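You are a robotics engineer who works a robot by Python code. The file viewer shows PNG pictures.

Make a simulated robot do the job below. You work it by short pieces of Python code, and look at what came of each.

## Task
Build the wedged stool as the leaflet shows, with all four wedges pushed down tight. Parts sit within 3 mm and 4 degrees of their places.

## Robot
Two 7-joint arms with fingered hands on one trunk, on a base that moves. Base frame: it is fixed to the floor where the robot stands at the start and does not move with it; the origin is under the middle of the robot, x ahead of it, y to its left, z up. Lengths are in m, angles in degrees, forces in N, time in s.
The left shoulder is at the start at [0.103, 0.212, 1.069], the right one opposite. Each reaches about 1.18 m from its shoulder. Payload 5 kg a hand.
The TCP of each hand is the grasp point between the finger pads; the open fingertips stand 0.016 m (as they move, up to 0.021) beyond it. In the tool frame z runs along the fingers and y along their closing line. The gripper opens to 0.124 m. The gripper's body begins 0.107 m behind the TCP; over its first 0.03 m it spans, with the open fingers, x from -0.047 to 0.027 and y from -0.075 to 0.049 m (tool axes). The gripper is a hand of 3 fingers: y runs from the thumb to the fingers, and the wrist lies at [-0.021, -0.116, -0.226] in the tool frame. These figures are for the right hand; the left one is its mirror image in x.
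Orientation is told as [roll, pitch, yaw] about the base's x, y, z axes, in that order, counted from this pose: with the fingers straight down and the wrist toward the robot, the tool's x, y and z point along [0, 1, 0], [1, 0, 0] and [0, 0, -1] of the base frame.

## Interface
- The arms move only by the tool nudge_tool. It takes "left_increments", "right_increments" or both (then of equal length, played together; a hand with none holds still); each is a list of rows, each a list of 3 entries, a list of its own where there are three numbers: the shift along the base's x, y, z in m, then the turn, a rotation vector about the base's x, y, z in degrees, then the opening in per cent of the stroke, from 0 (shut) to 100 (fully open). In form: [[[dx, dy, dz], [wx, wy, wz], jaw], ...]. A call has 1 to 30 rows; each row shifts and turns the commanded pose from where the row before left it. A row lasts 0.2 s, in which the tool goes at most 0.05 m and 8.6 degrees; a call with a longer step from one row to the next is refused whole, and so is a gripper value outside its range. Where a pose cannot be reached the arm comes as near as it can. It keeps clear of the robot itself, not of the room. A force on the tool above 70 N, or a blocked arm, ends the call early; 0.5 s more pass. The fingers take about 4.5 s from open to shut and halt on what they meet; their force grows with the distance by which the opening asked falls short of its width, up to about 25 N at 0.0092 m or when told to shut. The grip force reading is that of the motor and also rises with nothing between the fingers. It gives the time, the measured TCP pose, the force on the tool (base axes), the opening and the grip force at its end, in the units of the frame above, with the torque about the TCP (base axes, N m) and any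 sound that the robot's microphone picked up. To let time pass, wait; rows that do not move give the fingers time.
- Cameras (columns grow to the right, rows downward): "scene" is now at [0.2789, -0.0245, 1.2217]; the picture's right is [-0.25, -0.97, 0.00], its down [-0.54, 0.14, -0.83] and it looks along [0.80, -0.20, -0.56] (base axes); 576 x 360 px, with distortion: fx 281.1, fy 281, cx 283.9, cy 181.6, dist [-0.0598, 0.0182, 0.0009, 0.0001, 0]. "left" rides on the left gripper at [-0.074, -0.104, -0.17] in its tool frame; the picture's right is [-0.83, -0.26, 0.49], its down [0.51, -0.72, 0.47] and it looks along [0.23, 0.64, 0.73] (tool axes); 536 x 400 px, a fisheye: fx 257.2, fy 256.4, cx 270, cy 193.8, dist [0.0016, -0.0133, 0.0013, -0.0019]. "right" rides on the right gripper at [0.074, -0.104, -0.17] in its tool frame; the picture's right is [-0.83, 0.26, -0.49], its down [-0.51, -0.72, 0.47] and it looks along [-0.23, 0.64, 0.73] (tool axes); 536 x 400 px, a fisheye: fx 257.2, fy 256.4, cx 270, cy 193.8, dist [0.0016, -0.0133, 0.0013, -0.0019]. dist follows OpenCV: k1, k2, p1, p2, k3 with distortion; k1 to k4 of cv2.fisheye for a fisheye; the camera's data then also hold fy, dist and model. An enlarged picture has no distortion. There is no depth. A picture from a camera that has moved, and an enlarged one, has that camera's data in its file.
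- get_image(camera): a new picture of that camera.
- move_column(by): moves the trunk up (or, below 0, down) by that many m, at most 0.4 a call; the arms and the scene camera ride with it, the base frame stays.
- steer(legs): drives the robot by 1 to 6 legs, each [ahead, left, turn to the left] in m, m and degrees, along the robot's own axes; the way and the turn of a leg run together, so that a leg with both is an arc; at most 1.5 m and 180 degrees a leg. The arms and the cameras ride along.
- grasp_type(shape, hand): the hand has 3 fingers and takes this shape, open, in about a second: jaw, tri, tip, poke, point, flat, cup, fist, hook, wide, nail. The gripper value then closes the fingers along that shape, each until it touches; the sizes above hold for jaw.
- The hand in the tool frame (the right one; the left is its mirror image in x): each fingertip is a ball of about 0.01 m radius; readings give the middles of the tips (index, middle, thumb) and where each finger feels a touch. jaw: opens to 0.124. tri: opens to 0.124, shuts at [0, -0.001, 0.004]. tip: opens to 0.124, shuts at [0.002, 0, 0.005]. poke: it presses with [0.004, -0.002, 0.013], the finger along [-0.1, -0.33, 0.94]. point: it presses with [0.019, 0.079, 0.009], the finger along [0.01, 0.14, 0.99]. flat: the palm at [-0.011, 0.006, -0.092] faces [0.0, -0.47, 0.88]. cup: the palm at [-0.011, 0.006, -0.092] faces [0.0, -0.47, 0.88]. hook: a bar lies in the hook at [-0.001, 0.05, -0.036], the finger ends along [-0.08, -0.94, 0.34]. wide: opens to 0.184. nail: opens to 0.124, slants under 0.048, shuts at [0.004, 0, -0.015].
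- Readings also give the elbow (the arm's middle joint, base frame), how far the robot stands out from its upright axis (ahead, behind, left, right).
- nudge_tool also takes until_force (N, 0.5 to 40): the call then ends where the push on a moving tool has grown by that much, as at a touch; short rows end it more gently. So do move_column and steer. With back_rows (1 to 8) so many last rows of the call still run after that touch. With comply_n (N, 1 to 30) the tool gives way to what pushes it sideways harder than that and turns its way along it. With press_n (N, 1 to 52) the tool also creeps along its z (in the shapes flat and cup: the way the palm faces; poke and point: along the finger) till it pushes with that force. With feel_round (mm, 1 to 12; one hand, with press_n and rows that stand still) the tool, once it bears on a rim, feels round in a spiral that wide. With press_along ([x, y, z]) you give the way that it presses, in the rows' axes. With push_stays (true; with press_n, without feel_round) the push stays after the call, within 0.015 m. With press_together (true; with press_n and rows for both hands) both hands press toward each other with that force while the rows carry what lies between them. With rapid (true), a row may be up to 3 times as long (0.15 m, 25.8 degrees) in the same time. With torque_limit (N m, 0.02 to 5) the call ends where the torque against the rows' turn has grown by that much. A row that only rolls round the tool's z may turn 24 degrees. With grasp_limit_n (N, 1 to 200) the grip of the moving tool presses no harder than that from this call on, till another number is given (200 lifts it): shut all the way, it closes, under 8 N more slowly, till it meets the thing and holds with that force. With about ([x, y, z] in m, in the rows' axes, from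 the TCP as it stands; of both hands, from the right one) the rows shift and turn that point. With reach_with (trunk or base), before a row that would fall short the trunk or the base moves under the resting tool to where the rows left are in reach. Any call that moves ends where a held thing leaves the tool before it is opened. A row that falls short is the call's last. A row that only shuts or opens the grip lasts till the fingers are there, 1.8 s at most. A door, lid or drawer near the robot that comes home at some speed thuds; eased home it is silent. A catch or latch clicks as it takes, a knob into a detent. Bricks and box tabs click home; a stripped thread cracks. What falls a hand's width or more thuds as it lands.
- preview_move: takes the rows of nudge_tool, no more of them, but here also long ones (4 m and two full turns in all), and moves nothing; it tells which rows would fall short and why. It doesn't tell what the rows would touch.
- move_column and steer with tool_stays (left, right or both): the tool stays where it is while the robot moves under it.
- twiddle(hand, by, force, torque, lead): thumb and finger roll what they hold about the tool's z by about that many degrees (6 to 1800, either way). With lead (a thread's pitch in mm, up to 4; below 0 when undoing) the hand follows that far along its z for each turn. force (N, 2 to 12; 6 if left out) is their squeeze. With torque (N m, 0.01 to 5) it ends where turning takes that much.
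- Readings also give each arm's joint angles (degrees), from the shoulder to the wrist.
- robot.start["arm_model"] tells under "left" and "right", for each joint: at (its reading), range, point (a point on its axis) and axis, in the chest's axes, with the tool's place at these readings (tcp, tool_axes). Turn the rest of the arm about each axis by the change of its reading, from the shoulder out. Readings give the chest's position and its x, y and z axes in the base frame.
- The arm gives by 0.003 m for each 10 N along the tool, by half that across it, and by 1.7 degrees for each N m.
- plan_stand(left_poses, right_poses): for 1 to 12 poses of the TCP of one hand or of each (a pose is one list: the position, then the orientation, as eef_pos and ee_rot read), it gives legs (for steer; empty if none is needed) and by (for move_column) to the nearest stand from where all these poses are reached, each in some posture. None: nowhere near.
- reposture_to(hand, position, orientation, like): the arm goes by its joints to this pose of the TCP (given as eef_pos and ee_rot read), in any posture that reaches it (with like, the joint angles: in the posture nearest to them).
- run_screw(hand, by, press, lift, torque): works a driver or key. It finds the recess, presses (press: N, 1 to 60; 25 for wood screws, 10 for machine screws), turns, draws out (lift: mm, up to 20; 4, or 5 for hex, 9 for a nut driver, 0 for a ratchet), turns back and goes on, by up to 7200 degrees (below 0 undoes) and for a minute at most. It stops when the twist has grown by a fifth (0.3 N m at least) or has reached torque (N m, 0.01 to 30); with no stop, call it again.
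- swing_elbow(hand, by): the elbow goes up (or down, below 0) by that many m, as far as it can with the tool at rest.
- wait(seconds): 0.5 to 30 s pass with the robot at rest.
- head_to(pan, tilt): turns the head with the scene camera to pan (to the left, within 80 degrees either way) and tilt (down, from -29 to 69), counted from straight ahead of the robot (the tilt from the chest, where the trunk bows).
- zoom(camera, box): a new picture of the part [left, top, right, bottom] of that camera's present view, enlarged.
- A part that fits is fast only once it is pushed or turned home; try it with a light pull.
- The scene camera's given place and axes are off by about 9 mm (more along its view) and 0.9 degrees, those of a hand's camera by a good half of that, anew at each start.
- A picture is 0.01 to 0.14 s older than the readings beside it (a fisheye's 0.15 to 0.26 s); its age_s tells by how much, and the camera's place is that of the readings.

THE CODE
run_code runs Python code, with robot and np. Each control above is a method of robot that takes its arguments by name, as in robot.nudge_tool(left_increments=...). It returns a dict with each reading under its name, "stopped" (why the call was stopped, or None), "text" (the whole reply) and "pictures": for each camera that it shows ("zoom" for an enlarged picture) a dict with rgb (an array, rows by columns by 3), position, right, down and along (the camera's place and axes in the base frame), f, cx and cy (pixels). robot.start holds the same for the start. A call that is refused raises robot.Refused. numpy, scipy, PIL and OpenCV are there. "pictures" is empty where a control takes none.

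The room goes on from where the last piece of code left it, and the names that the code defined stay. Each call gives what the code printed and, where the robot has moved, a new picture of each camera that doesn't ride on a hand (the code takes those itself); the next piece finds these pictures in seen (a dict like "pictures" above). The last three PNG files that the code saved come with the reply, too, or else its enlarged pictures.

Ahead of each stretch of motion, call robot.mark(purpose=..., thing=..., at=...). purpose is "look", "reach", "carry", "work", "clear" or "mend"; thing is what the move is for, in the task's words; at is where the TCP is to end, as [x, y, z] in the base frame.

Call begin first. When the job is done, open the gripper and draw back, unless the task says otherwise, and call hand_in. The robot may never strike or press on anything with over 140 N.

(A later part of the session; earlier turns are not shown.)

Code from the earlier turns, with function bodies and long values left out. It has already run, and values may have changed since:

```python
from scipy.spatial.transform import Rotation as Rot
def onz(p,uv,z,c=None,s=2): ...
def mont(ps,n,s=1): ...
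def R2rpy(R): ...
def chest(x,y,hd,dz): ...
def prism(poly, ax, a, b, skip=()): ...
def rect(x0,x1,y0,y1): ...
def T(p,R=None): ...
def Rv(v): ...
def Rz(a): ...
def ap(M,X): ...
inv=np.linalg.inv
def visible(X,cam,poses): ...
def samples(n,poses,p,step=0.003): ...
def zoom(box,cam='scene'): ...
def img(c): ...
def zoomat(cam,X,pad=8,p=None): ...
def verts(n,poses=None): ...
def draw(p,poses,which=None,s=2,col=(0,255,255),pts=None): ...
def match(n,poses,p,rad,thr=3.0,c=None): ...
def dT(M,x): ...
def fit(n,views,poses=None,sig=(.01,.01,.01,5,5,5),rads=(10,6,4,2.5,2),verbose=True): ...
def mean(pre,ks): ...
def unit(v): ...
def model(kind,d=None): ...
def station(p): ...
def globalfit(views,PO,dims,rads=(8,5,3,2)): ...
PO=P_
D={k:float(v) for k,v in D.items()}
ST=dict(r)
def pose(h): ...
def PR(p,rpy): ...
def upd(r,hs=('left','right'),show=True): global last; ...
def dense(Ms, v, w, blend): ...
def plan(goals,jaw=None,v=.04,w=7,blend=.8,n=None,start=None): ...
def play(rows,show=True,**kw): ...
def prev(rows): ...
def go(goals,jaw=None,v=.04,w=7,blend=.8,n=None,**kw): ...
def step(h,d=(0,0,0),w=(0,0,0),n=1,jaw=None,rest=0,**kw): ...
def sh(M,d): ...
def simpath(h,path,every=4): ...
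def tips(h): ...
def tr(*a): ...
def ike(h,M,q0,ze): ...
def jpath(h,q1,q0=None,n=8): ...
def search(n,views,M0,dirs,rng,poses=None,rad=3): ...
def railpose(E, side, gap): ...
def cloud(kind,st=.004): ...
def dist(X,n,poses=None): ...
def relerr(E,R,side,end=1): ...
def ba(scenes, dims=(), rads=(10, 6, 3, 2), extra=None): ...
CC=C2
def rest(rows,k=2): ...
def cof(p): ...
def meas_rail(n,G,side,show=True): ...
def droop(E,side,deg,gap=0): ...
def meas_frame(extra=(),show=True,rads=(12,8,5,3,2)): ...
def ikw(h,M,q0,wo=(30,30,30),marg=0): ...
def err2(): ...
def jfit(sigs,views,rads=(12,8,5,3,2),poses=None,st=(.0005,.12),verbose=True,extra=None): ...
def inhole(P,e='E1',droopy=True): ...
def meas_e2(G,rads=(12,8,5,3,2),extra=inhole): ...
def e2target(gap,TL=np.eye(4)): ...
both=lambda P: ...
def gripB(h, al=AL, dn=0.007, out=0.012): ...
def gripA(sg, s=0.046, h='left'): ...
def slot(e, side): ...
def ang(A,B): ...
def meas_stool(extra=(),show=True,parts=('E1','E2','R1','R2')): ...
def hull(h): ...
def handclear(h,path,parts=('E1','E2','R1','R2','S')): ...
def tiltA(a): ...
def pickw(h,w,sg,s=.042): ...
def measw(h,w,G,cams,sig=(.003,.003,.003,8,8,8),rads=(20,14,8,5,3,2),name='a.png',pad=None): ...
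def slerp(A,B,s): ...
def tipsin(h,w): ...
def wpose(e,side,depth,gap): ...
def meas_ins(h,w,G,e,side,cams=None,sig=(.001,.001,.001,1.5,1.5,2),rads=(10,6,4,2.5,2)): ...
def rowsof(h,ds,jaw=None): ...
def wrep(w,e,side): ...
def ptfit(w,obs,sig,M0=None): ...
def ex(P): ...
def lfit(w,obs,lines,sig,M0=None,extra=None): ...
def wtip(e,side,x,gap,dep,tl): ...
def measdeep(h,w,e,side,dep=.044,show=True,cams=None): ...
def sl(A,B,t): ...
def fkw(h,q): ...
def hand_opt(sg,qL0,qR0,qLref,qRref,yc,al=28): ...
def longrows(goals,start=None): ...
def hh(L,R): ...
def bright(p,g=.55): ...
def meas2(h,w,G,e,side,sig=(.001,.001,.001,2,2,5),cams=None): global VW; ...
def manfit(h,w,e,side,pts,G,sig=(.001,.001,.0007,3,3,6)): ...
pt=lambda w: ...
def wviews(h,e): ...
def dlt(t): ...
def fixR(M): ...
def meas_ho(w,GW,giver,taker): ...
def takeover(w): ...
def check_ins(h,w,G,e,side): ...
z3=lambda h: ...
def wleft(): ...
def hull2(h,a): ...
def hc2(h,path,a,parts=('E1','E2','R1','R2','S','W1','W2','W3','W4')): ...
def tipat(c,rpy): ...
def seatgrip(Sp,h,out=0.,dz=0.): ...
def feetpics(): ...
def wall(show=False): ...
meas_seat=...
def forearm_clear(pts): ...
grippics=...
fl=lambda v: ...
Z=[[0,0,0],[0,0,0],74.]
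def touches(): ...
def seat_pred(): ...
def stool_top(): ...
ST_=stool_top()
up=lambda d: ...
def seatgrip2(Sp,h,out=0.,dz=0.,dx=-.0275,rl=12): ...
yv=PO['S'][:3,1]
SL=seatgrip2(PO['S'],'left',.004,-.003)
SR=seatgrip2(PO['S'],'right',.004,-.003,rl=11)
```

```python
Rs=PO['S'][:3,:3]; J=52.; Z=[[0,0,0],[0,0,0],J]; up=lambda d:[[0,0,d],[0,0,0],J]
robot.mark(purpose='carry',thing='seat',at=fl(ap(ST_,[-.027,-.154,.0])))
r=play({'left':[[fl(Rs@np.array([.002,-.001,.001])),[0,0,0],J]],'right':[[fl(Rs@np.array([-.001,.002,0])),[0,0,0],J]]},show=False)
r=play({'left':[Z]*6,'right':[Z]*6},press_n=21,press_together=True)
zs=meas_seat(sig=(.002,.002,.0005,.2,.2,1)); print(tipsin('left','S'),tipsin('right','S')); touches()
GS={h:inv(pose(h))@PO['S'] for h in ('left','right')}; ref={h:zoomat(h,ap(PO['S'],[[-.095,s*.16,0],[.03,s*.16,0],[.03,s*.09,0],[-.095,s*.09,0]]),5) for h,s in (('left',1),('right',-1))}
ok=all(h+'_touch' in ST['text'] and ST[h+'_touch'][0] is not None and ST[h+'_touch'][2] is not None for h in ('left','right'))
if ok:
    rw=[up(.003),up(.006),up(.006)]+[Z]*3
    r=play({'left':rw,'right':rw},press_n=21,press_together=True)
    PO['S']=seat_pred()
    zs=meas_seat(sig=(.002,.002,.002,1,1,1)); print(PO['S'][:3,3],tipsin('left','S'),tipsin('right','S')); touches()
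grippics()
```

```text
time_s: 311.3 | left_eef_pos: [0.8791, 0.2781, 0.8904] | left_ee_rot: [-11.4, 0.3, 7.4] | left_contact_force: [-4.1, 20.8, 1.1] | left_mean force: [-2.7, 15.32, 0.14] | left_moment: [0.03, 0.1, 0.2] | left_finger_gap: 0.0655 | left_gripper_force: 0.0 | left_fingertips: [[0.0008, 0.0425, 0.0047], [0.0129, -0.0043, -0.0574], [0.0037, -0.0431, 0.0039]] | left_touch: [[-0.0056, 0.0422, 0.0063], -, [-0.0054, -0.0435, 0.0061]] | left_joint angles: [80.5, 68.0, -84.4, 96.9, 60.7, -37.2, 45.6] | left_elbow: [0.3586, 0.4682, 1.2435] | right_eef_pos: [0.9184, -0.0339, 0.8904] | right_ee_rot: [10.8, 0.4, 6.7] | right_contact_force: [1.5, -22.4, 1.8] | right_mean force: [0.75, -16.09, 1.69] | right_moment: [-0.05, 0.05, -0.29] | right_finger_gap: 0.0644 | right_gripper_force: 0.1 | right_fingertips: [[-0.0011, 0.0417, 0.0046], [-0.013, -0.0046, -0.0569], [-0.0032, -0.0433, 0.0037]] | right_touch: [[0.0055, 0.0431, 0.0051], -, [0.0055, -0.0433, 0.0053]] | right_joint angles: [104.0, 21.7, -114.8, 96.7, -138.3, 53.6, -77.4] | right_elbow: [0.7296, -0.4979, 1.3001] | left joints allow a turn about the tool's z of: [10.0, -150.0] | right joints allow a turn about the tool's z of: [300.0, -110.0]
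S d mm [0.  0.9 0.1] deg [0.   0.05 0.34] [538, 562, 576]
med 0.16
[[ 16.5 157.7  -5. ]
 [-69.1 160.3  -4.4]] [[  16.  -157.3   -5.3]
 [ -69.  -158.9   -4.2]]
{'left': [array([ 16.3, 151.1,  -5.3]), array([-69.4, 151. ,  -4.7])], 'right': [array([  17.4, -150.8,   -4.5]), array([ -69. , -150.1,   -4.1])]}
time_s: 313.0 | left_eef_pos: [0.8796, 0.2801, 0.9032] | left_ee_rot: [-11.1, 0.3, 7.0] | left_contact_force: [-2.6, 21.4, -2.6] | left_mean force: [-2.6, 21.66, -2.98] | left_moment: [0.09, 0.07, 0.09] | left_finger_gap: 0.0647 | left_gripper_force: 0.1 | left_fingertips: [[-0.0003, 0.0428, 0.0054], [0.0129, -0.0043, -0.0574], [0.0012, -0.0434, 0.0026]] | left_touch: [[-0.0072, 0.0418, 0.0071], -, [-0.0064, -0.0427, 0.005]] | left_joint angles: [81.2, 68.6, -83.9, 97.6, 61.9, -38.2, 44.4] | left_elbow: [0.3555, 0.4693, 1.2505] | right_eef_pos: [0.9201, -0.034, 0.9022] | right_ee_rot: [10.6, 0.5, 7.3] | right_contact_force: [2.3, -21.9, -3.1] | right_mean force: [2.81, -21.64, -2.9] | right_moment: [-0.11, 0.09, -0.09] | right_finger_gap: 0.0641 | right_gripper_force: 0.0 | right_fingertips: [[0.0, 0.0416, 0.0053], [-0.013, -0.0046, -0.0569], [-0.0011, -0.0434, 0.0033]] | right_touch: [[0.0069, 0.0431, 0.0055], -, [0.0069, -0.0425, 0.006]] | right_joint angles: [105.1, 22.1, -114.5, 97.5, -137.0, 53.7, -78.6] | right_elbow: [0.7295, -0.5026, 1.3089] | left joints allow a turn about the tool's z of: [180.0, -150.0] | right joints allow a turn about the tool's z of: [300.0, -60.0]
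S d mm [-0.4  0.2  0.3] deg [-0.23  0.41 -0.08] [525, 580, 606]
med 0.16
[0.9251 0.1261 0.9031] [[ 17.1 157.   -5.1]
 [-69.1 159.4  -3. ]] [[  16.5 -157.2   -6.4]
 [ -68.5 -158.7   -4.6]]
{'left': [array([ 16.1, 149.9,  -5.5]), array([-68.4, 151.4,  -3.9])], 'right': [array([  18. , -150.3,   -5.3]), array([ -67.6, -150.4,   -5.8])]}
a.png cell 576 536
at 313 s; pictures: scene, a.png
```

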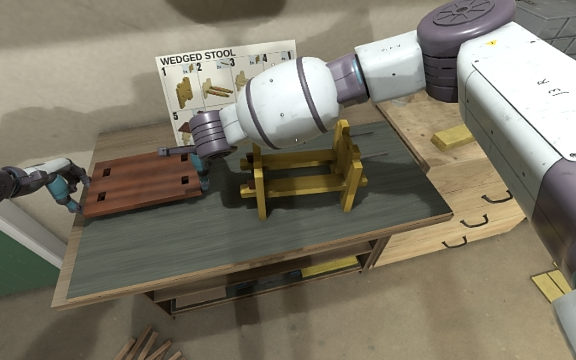

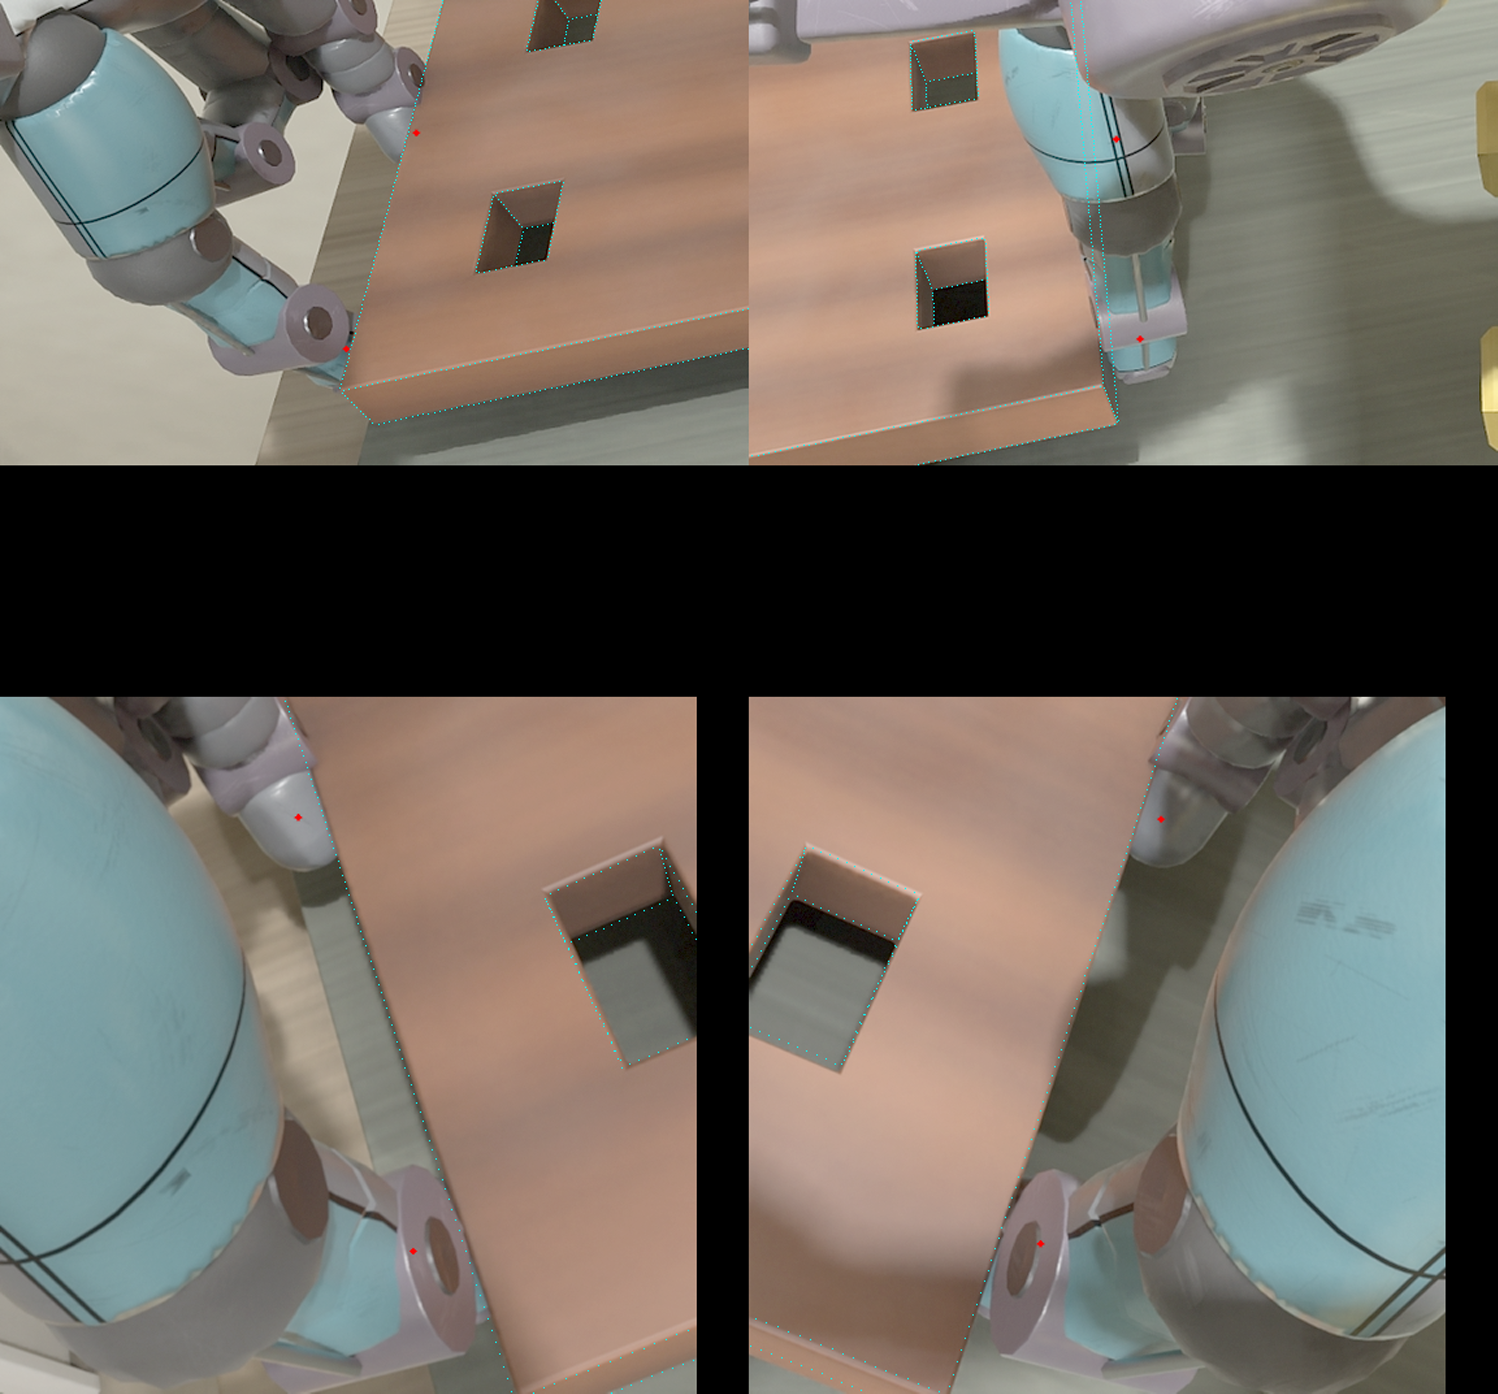

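```python
GS={h:inv(pose(h))@PO['S'] for h in ('left','right')}
def seatrows(goals,v=.03,w=2,blend=.8,n=None):
    _,p=plan({'left':goals},v=v,w=w,blend=blend,n=n,start={'left':PO['S']}); p=p['left']; rows={}; path={}
    for h in ('left','right'):
        path[h]=[M@inv(GS[h]) for M in p]
        rows[h]=[[fl(B[:3,3]-A[:3,3]),fl(Rot.from_matrix(B[:3,:3]@A[:3,:3].T).as_rotvec(degrees=True)),J] for A,B in zip(path[h][:-1],path[h][1:])]
    return rows,path,p
ST_=stool_top(); Sg=T(ST_[:3,3]+[0,0,.027],Rz(-.81))
rows,path,p=seatrows([T([.915,.118,1.02],Rz(6.5)),T([.895,.05,1.108],Rz(5)),T([.85,-.295,1.108],Rz(-.6)),Sg],blend=.7)
print(len(p),hc2('right',path['right'],.043,('E1','E2')),hc2('left',path['left'],.043,('E1','E2')),[round(float(M[2,3]),3) for M in p]); t=prev(rows)
print(robot.get_image(camera='scene')['text'])
```

```text
24 [0.037 0.043 0.057 0.072 0.081 0.094 0.097 0.089 0.084 0.074 0.054 0.04  0.038 0.043 0.061 0.084 0.088 0.065 0.046 0.038 0.039 0.046 0.037 0.034] [0.389 0.389 0.391 0.394 0.399 0.405 0.4   0.395 0.391 0.374 0.348 0.32  0.292 0.264 0.236 0.208 0.181 0.154 0.127 0.101 0.077 0.055 0.041 0.036] [0.903, 0.913, 0.932, 0.961, 0.99, 1.018, 1.042, 1.064, 1.087, 1.106, 1.108, 1.108, 1.108, 1.108, 1.108, 1.108, 1.108, 1.108, 1.108, 1.108, 1.108, 1.103, 1.086, 1.076]
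preview: every row is in reach
left fingertips at the last pose, as now bent (base frame): [[0.867, -0.154, 1.073], [0.821, -0.127, 1.13], [0.782, -0.15, 1.074]]
right fingertips at the last pose, as now bent (base frame): [[0.859, -0.448, 1.073], [0.812, -0.473, 1.131], [0.774, -0.45, 1.075]]
taken
at 313 s; pictures: scene
```

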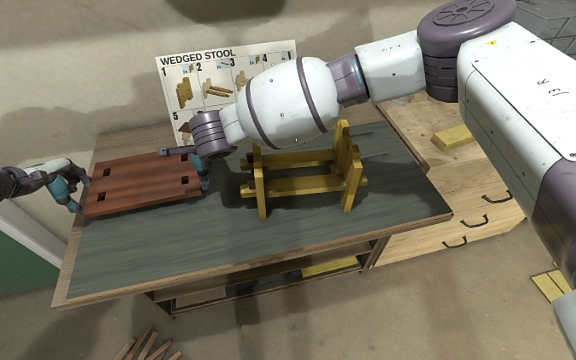

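```python
rows,path,p=seatrows([T([.915,.118,1.02],Rz(6.5)),T([.895,.05,1.108],Rz(5)),T([.85,-.295,1.108],Rz(-.6)),Sg],blend=.7,n=27)
r=play(rest(rows,3),press_n=21,press_together=True)
PO['S']=seat_pred()
def meas_top(show=True):
    zs=[]
    for h,e,s in (('left','E1',1),('right','E2',-1)):
        X=ap(PO['S'],[[-.1,s*.16,0],[.1,s*.16,0],[.1,s*.07,0],[-.1,s*.07,0]])
        zs+=[zoomat('scene',np.r_[X,verts(e)],5),bright(zoomat(h,X,5),.7)]
    PO.update(jfit({'S':(.002,.002,.002,.7,.7,.7),'E1':(.001,.001,.0002,.2,.05,.3),'E2':(.001,.001,.0002,.2,.05,.3)},zs,rads=(10,6,4,3,2),st=(.001,.15)))
    o={}
    for e,s in (('E1',1),('E2',-1)):
        for sd in (1,-1):
            t=ap(PO[e],[(-sd if e=='E1' else sd)*D['hx'],0,.170]); hl=ap(PO['S'],[sd*.045,s*.11,-.0087]); o[e,sd]=hl-t; print(e,sd,'hole - tenon base',((hl-t)*1000).round(1))
    hs=[bright(zoomat(h,ap(PO['S'],[[sd*.045+a,s*.11+b,.009] for a in (-.016,.016) for b in (-.01,.01)]),8),.6) for sd in (1,-1) for h,s in (('left',1),('right',-1))]
    if show:
        mont(hs,'b.png',1.3); mont([draw(z,PO,['S','E1','E2'],s=1) for z in zs],'a.png',1.3)
    return o
o=meas_top(); print(tipsin('left','S'),tipsin('right','S')); touches()
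```

```text
time_s: 319.4 | left_eef_pos: [0.8251, -0.2304, 1.0764] | left_ee_rot: [-11.8, -0.3, -1.1] | left_contact_force: [0.3, -0.1, -0.5] | left_mean force: [-0.01, 0.01, 0.06] | left_moment: [0.03, 0.02, -0.01] | left_finger_gap: 0.0653 | left_gripper_force: 0.1 | left_fingertips: [[-0.0003, 0.0428, 0.0054], [0.0129, -0.0043, -0.0574], [-0.0006, -0.0423, 0.0035]] | left_joint angles: [88.2, 28.5, -75.6, 119.4, 43.5, -84.8, 81.9] | left_elbow: [0.609, 0.2586, 1.2063] | right_eef_pos: [0.8193, -0.3692, 1.0768] | right_ee_rot: [10.8, -0.4, -0.3] | right_contact_force: [-0.7, -0.6, -0.2] | right_mean force: [0.45, 0.17, -0.17] | right_moment: [0.01, 0.0, 0.03] | right_finger_gap: 0.0635 | right_gripper_force: 0.0 | right_fingertips: [[0.0002, 0.0409, 0.0053], [-0.013, -0.0046, -0.0569], [0.0, -0.0432, 0.0037]] | right_joint angles: [117.9, 70.7, -108.8, 131.8, -127.4, 61.0, -97.6] | right_elbow: [0.4965, -0.8215, 1.3598] | left joints allow a turn about the tool's z of: [240.0, -90.0] | right joints allow a turn about the tool's z of: [300.0, -40.0] | heard: thud
S d mm [-0.3  0.5 -0.7] deg [ 0.39 -0.83 -0.49] [33, 21, 29]
E1 d mm [-1.2 -2.2 -0. ] deg [ 0.14 -0.   -0.31] [193, 133, 108]
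E2 d mm [ 0.5 -0.8  0. ] deg [ 0.41 -0.01  0.34] [80, 180, 89]
med 0.39
E1 1 hole - tenon base [ 5.7  2.3 28.3]
E1 -1 hole - tenon base [ 5.9  6.1 26.7]
E2 1 hole - tenon base [-6.1 -1.5 29.3]
E2 -1 hole - tenon base [-5.9  3.4 27.6]
b.png cell 536 536
a.png cell 576 536
[[ 16.5  68.2  -5.2]
 [-68.5  64.8  -2.2]] [[ 17.  -67.6  -5.4]
 [-67.  -72.7  -3. ]]
{}
at 319 s; pictures: scene, b.png, a.png
```

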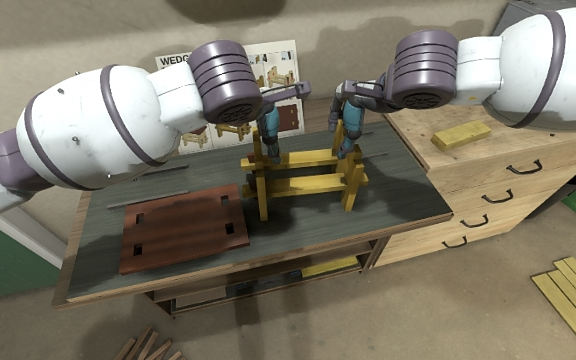

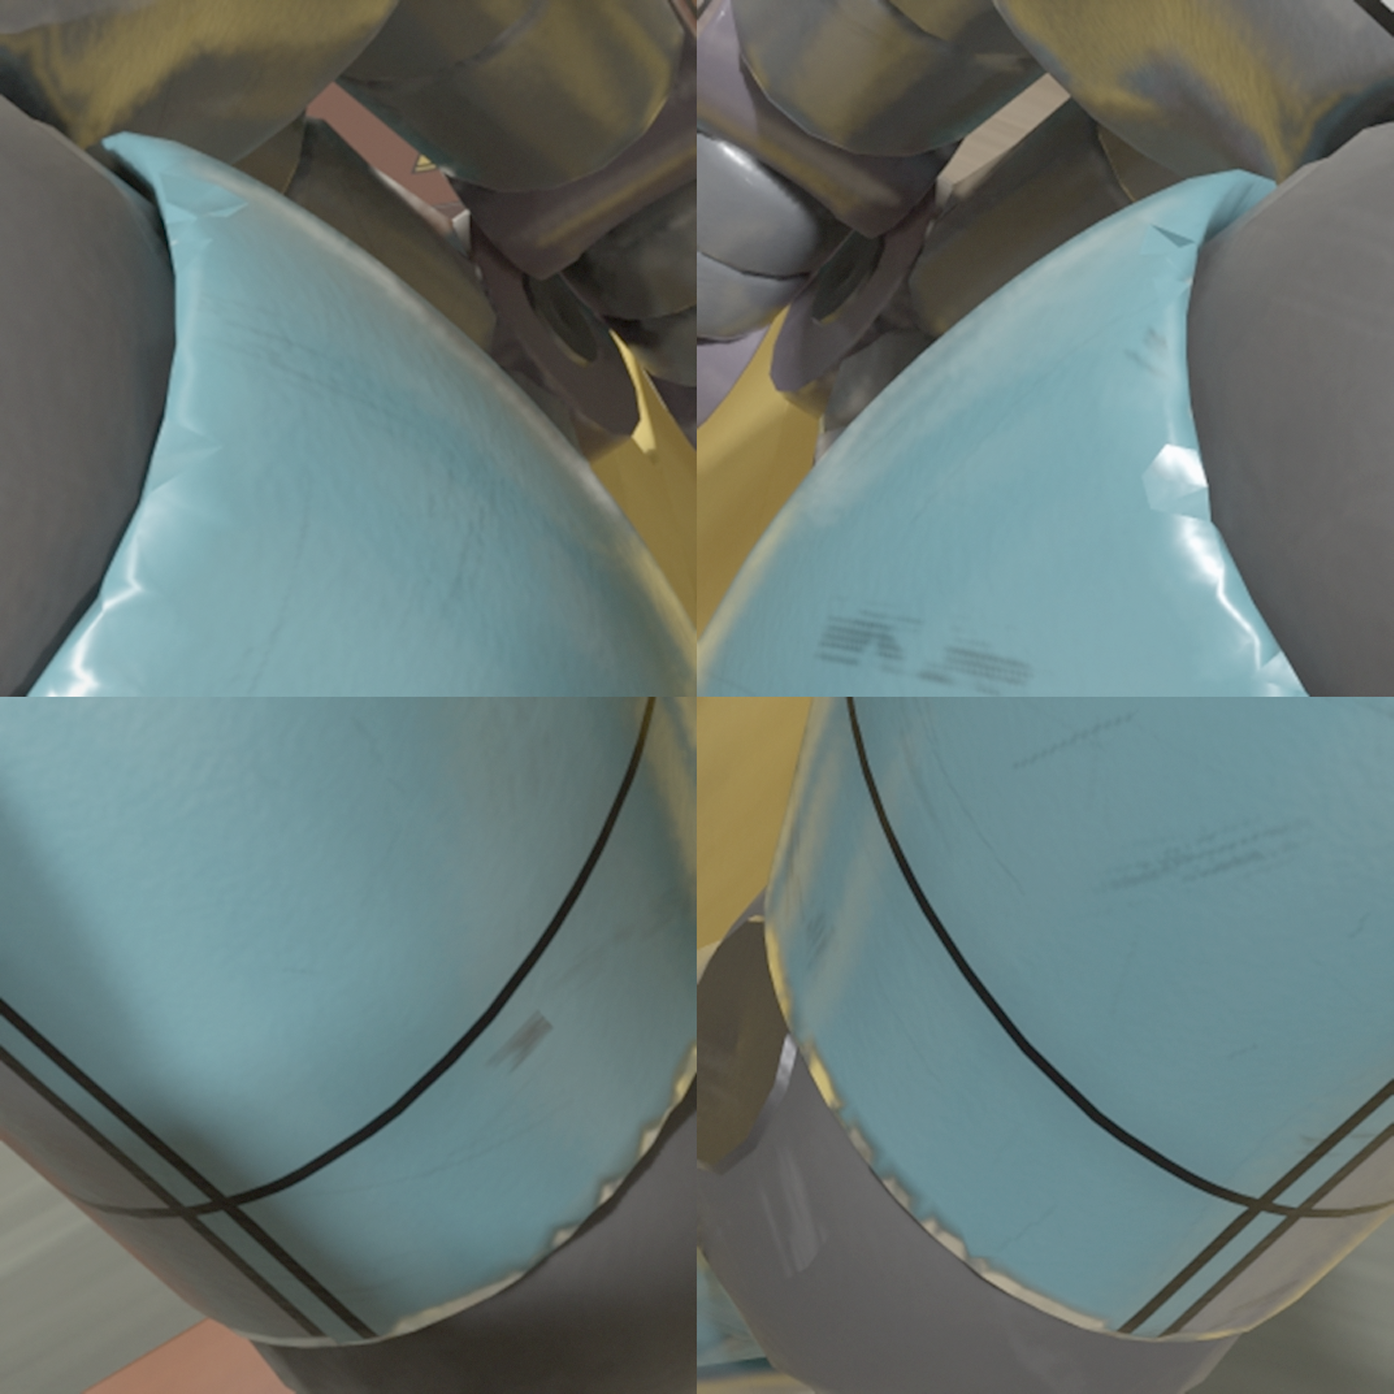

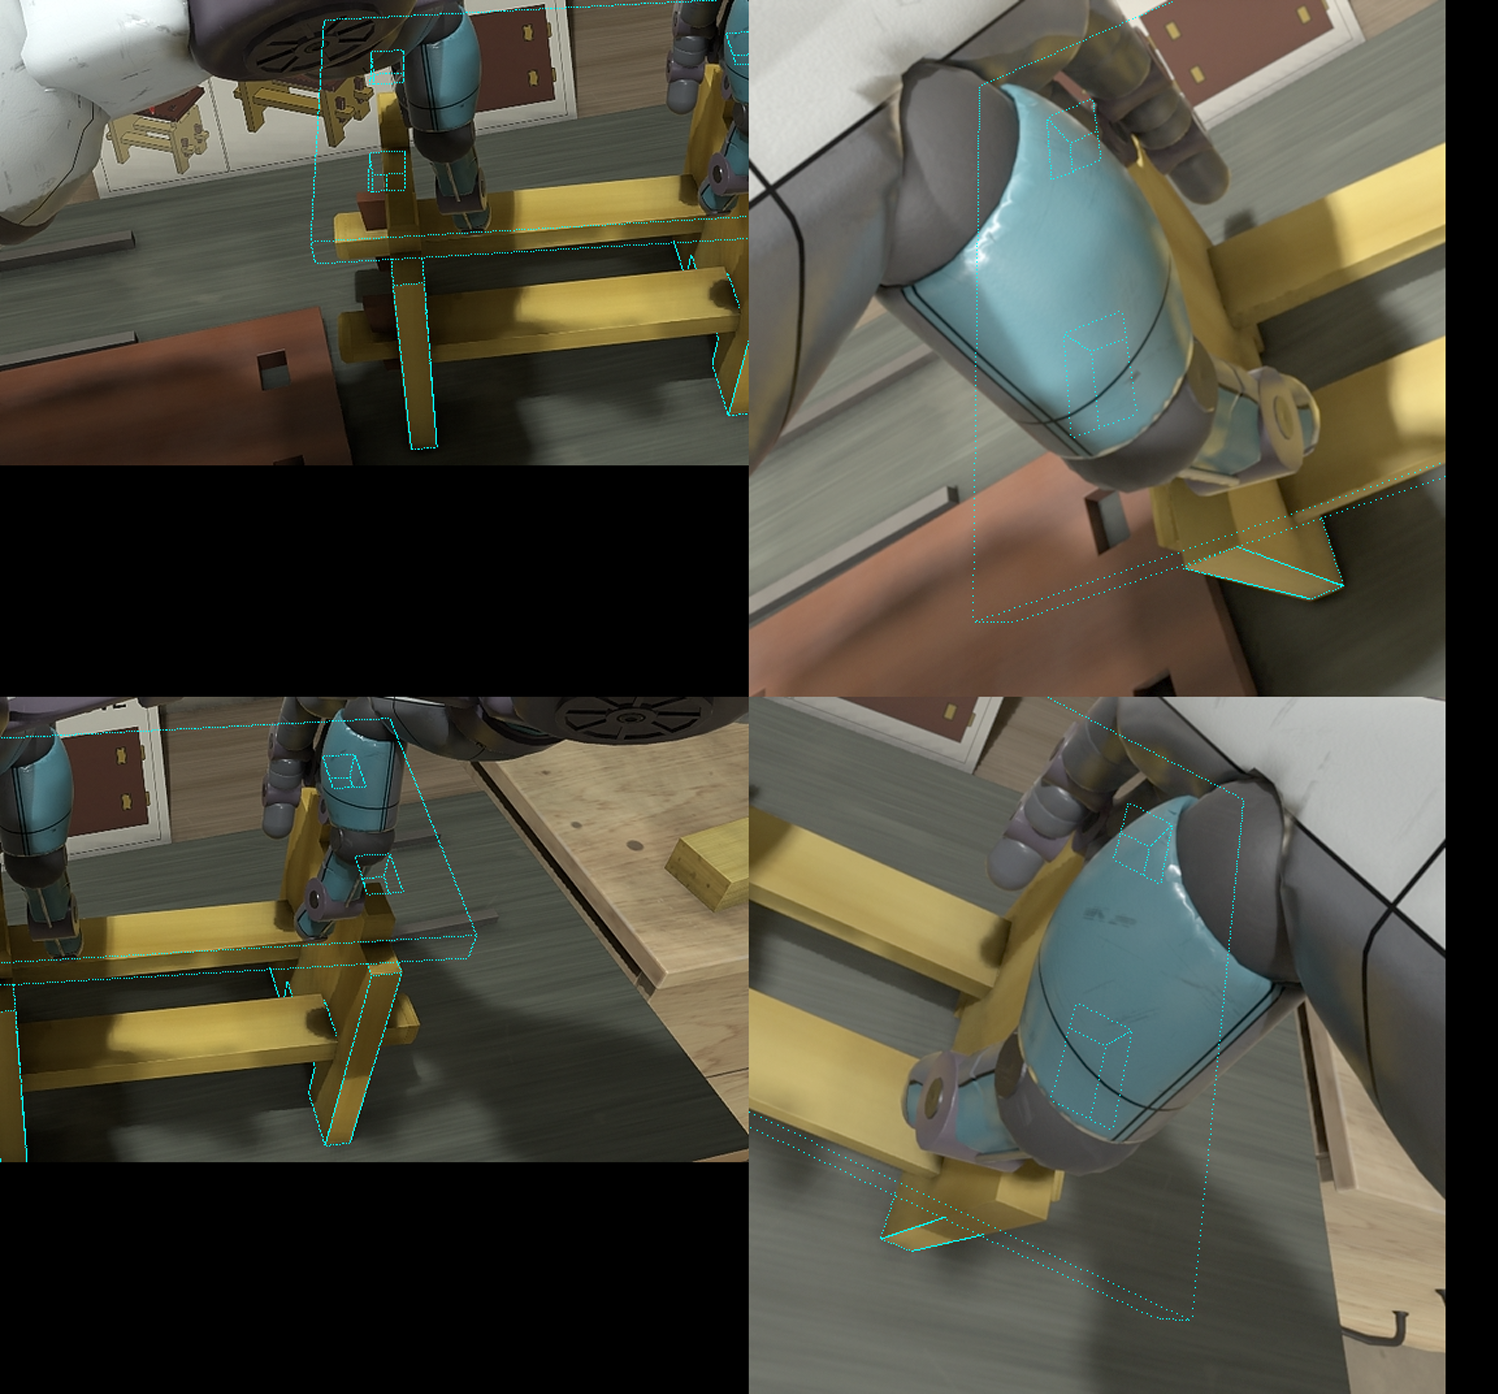

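```python
print(ST['trunk travel left (down, up)'],ST['robot x, y, heading'],ST['chest position'],ST['stands out'])
ps=img('scene')
zS=zoom([100,155,275,285],'scene'); zA=zoom([20,60,300,320],'scene'); zF=zoom([225,110,385,230],'scene')
mont([bright(zS,.7),zA,bright(zF,.7),img('left')],'a.png',1.5)
```

```text
[-0.519, 0.045] [0.1965, -0.1969, 6.0] [0.2188, -0.1939, 1.3396] [0.685, 0.26, 0.491, 0.736]
a.png cell 576 400
at 319 s; pictures: a.png
```

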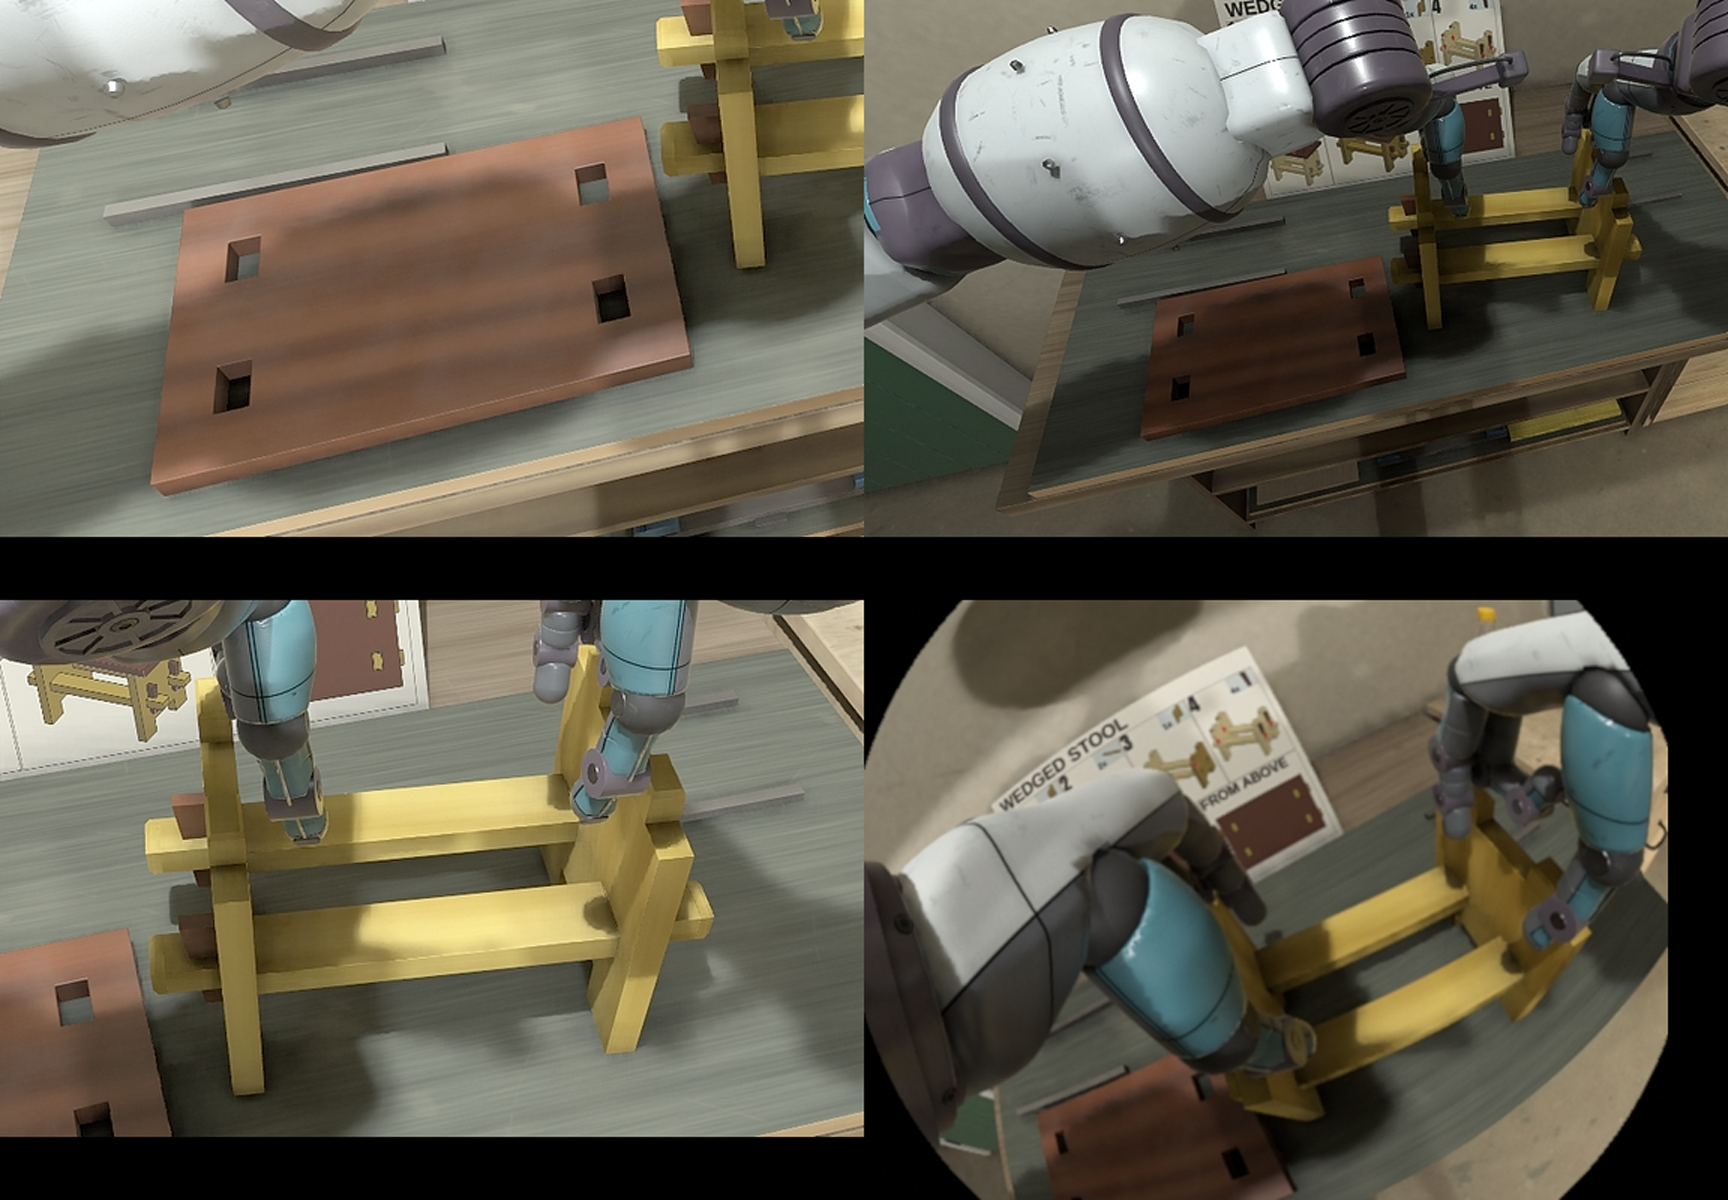

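```python
import inspect
p=robot.get_image(camera='scene')
from PIL import Image
Image.fromarray(p['pictures']['scene']['rgb']).resize((1152,720),Image.LANCZOS).save('/tmp/s0.png')
print(p['text'][:1500])
```

```text
taken
at 319 s; pictures: s0.png
```

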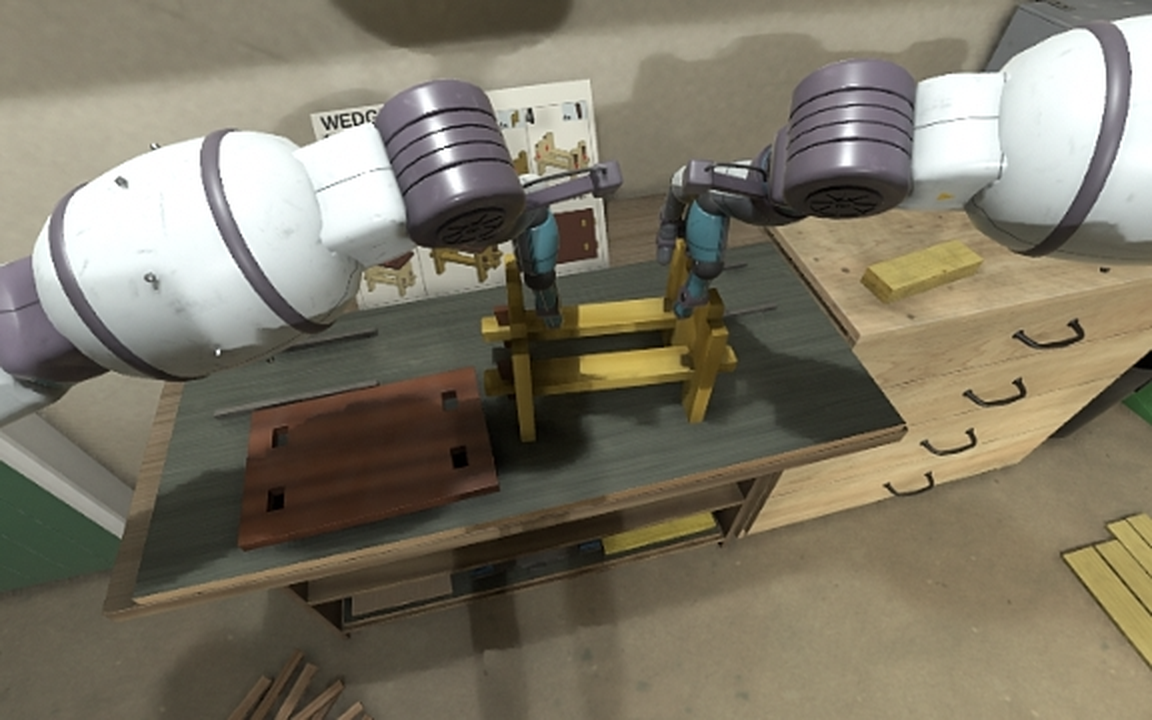

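```python
cs=np.array([onz(zS,uv,0.888,CC['scene'],1.5) for uv in [(186,210),(641,117),(690,352),(152,484)]])
print(cs.round(4), np.linalg.norm(np.diff(np.r_[cs,cs[:1]],axis=0),axis=1))
yv=unit(cs[0]+cs[3]-cs[1]-cs[2]); yaw=np.degrees(np.arctan2(-yv[0],yv[1])); print(yaw)
PO['S']=T(np.r_[cs.mean(0)[:2],.879],Rot.from_euler('z',yaw,degrees=True).as_matrix())
zs=meas_seat((.005,.005,.0005,.2,.2,2),cams=('scene',))
print(PO['S'].round(4))
vs=meas_stool()
mont([draw(z,PO,['S'],s=1) for z in zs],'b.png',1.5)
print(D)
```

```text
[[ 0.844   0.1692  0.888 ]
 [ 0.8827 -0.1264  0.888 ]
 [ 0.6976 -0.1513  0.888 ]
 [ 0.6568  0.1444  0.888 ]] [0.2982 0.1868 0.2985 0.1888]
7.660496464881558
S d mm [ 1.6  0.8 -0. ] deg [0.06 0.1  0.03] [686]
med 0.21
[[ 0.991  -0.1338  0.0017  0.7719]
 [ 0.1338  0.991  -0.001   0.0098]
 [-0.0016  0.0013  1.      0.879 ]
 [ 0.      0.      0.      1.    ]]
E1 d mm [0.3 1.2 0.1] deg [0.24 0.02 0.93] [208, 64]
E2 d mm [ 0.5 -0.7 -0.1] deg [0.21 0.01 0.07] [55, 266]
R1 d mm [ 0.5 -2.  -0. ] deg [-0.03 -0.11  0.41] [232, 200]
R2 d mm [ 0.3 -2.9  0.1] deg [-0.02 -0.25  0.39] [219, 239]
med 0.17
tips in E2 [ -0.1 -56.    0.1] [ -0.2 -56.1  -0.1] rot [-0.06  0.03 -0.1 ] E2 [ 0.8474 -0.4116  0.87  ] [ 0.08  0.   -0.23]
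E1 [ 0.8486 -0.1909  0.87  ] [ 0.93  0.   -0.1 ] (array([ -0.3, -55.9,  -0.7]), array([ 0.92, -0.04, -0.25])) (array([ -0.1, -56.1,  -0.9]), array([ 0.92, -0.03, -0.24]))
span 0.21810620526461455
a.png cell 576 358
b.png cell 576 358
{'t': 0.017409908646122647, 'ew': 0.08514460404987606, 'eh': 0.16993004971775272, 'hx': 0.04500617492114922, 'hw': 0.014473765970816765, 'hz': 0.07898603914716348, 'hh': 0.00952901071524447, 'nw': 0.0400817205937787, 'nh': 0.02994722286517518, 'tw': 0.015146617108476217, 'tl': 0.0165, 'rl': 0.10073661558580904, 'rw': 0.020987161827445103, 'nwid': 0.014062637037882795, 'tn': 0.056394452696114365, 's0': 0.01532945899771859, 's1': 0.034353424428061434, 'sw': 0.005456644692400005, 'sl': 0.14985202950619944, 'sb': 0.09487347487766397, 'shy': 0.11004027320506313, 'sha': 0.015429834777665272, 'shb': 0.0098460106004123, 'wl': 0.07012292176649904, 'w0': 0.02010209744850613, 'w1': 0.01010515006657541, 'wt': 0.00970976908775297}
at 319 s; pictures: a.png, b.png
```

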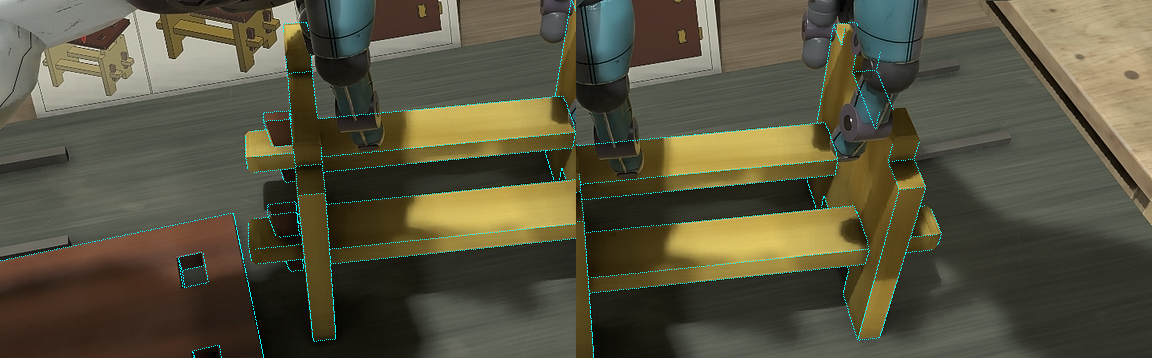

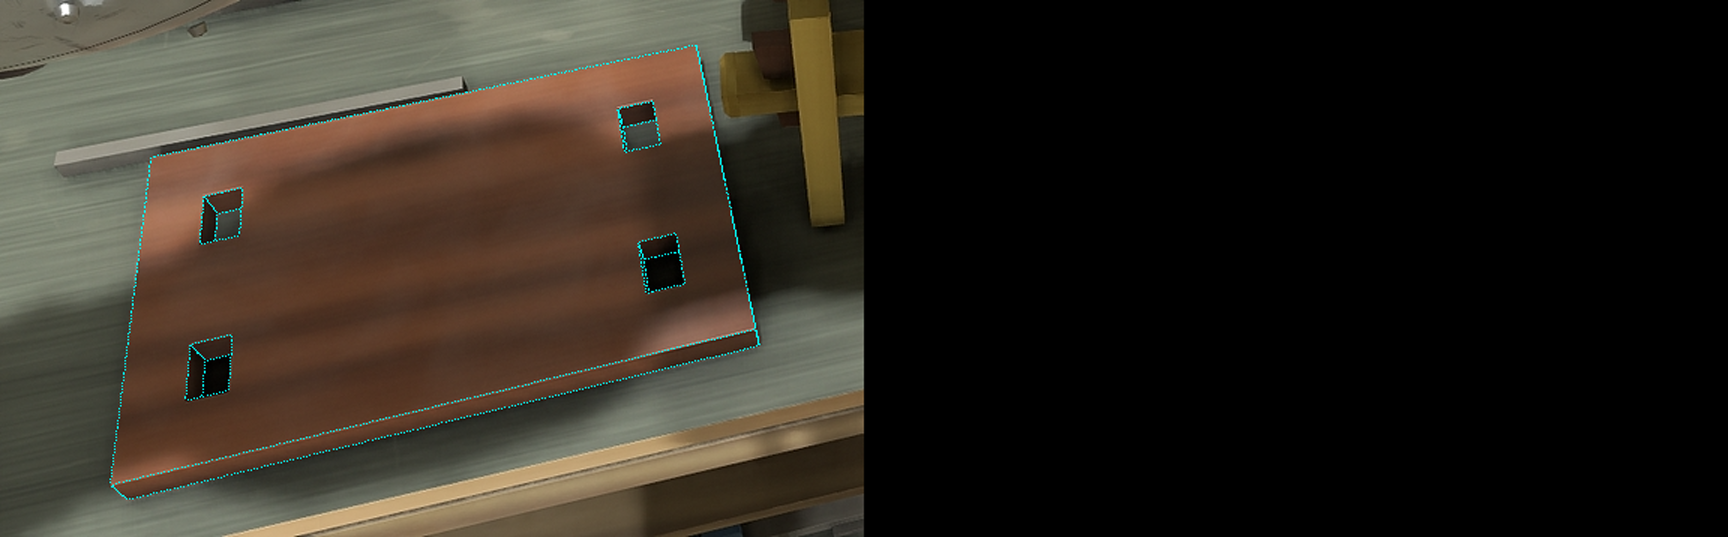

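```python
for h in ('left','right'):
    print(h, (ap(inv(pose(h)),tips(h))*1000).round(1), ST.get(h+'_gripper'), [k for k in ST if k.startswith(h)])
zs=[]
for c,h in (('left','left'),('right','left'),('right','right'),('left','right')):
    try:
        zs.append(bright(zoomat(c,np.r_[tips(h),ap(pose(h),[[0,0,-.07]])],30),.7))
    except Exception as e: print(c,h,e)
mont([draw(z,PO,['S'],s=1,pts=np.r_[tips('left'),tips('right')]) for z in zs],'a.png',1.5)
print(ST['text'])
```

```text
left [[ -0.3  42.8   5.4]
 [ 12.9  -4.3 -57.4]
 [ -0.6 -42.3   3.5]] None ['left_eef_pos', 'left_ee_rot', 'left_contact_force', 'left_moment', 'left_finger_gap', 'left_gripper_force', 'left_shape', 'left_fingertips', 'left_joint angles', 'left_elbow', "left joints allow a turn about the tool's z of", 'left_mean force']
right [[  0.2  40.9   5.3]
 [-13.   -4.6 -56.9]
 [  0.  -43.2   3.7]] None ['right_eef_pos', 'right_ee_rot', 'right_contact_force', 'right_moment', 'right_finger_gap', 'right_gripper_force', 'right_shape', 'right_fingertips', 'right_joint angles', 'right_elbow', "right joints allow a turn about the tool's z of", 'right_mean force']
a.png cell 536 536
time_s: 319.4
left_eef_pos: [0.8251, -0.2304, 1.0764]
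left_ee_rot: [-11.8, -0.3, -1.1]
left_contact_force: [0.3, -0.1, -0.5]
left_mean force: [-0.01, 0.01, 0.06]
left_moment: [0.03, 0.02, -0.01]
left_finger_gap: 0.0653
left_gripper_force: 0.1
left_shape: tip
left_fingertips: [[-0.0003, 0.0428, 0.0054], [0.0129, -0.0043, -0.0574], [-0.0006, -0.0423, 0.0035]]
left_joint angles: [88.2, 28.5, -75.6, 119.4, 43.5, -84.8, 81.9]
left_elbow: [0.609, 0.2586, 1.2063]
right_eef_pos: [0.8193, -0.3692, 1.0768]
right_ee_rot: [10.8, -0.4, -0.3]
right_contact_force: [-0.7, -0.6, -0.2]
right_mean force: [0.45, 0.17, -0.17]
right_moment: [0.01, 0.0, 0.03]
right_finger_gap: 0.0635
right_gripper_force: 0.0
right_shape: tip
right_fingertips: [[0.0002, 0.0409, 0.0053], [-0.013, -0.0046, -0.0569], [0.0, -0.0432, 0.0037]]
right_joint angles: [117.9, 70.7, -108.8, 131.8, -127.4, 61.0, -97.6]
right_elbow: [0.4965, -0.8215, 1.3598]
left joints allow a turn about the tool's z of: [240.0, -90.0]
right joints allow a turn about the tool's z of: [300.0, -40.0]
trunk travel left (down, up): [-0.519, 0.045]
robot x, y, heading: [0.1965, -0.1969, 6.0]
stands out: [0.685, 0.26, 0.491, 0.736]
chest position: [0.2188, -0.1939, 1.3396]
chest axes: [[0.9532, 0.1042, -0.2838], [-0.1087, 0.9941, -0.0001], [0.2821, 0.031, 0.9589]]
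head pan, tilt: [-14.1, 49.9]
heard: thud
at 319 s; pictures: a.png
```

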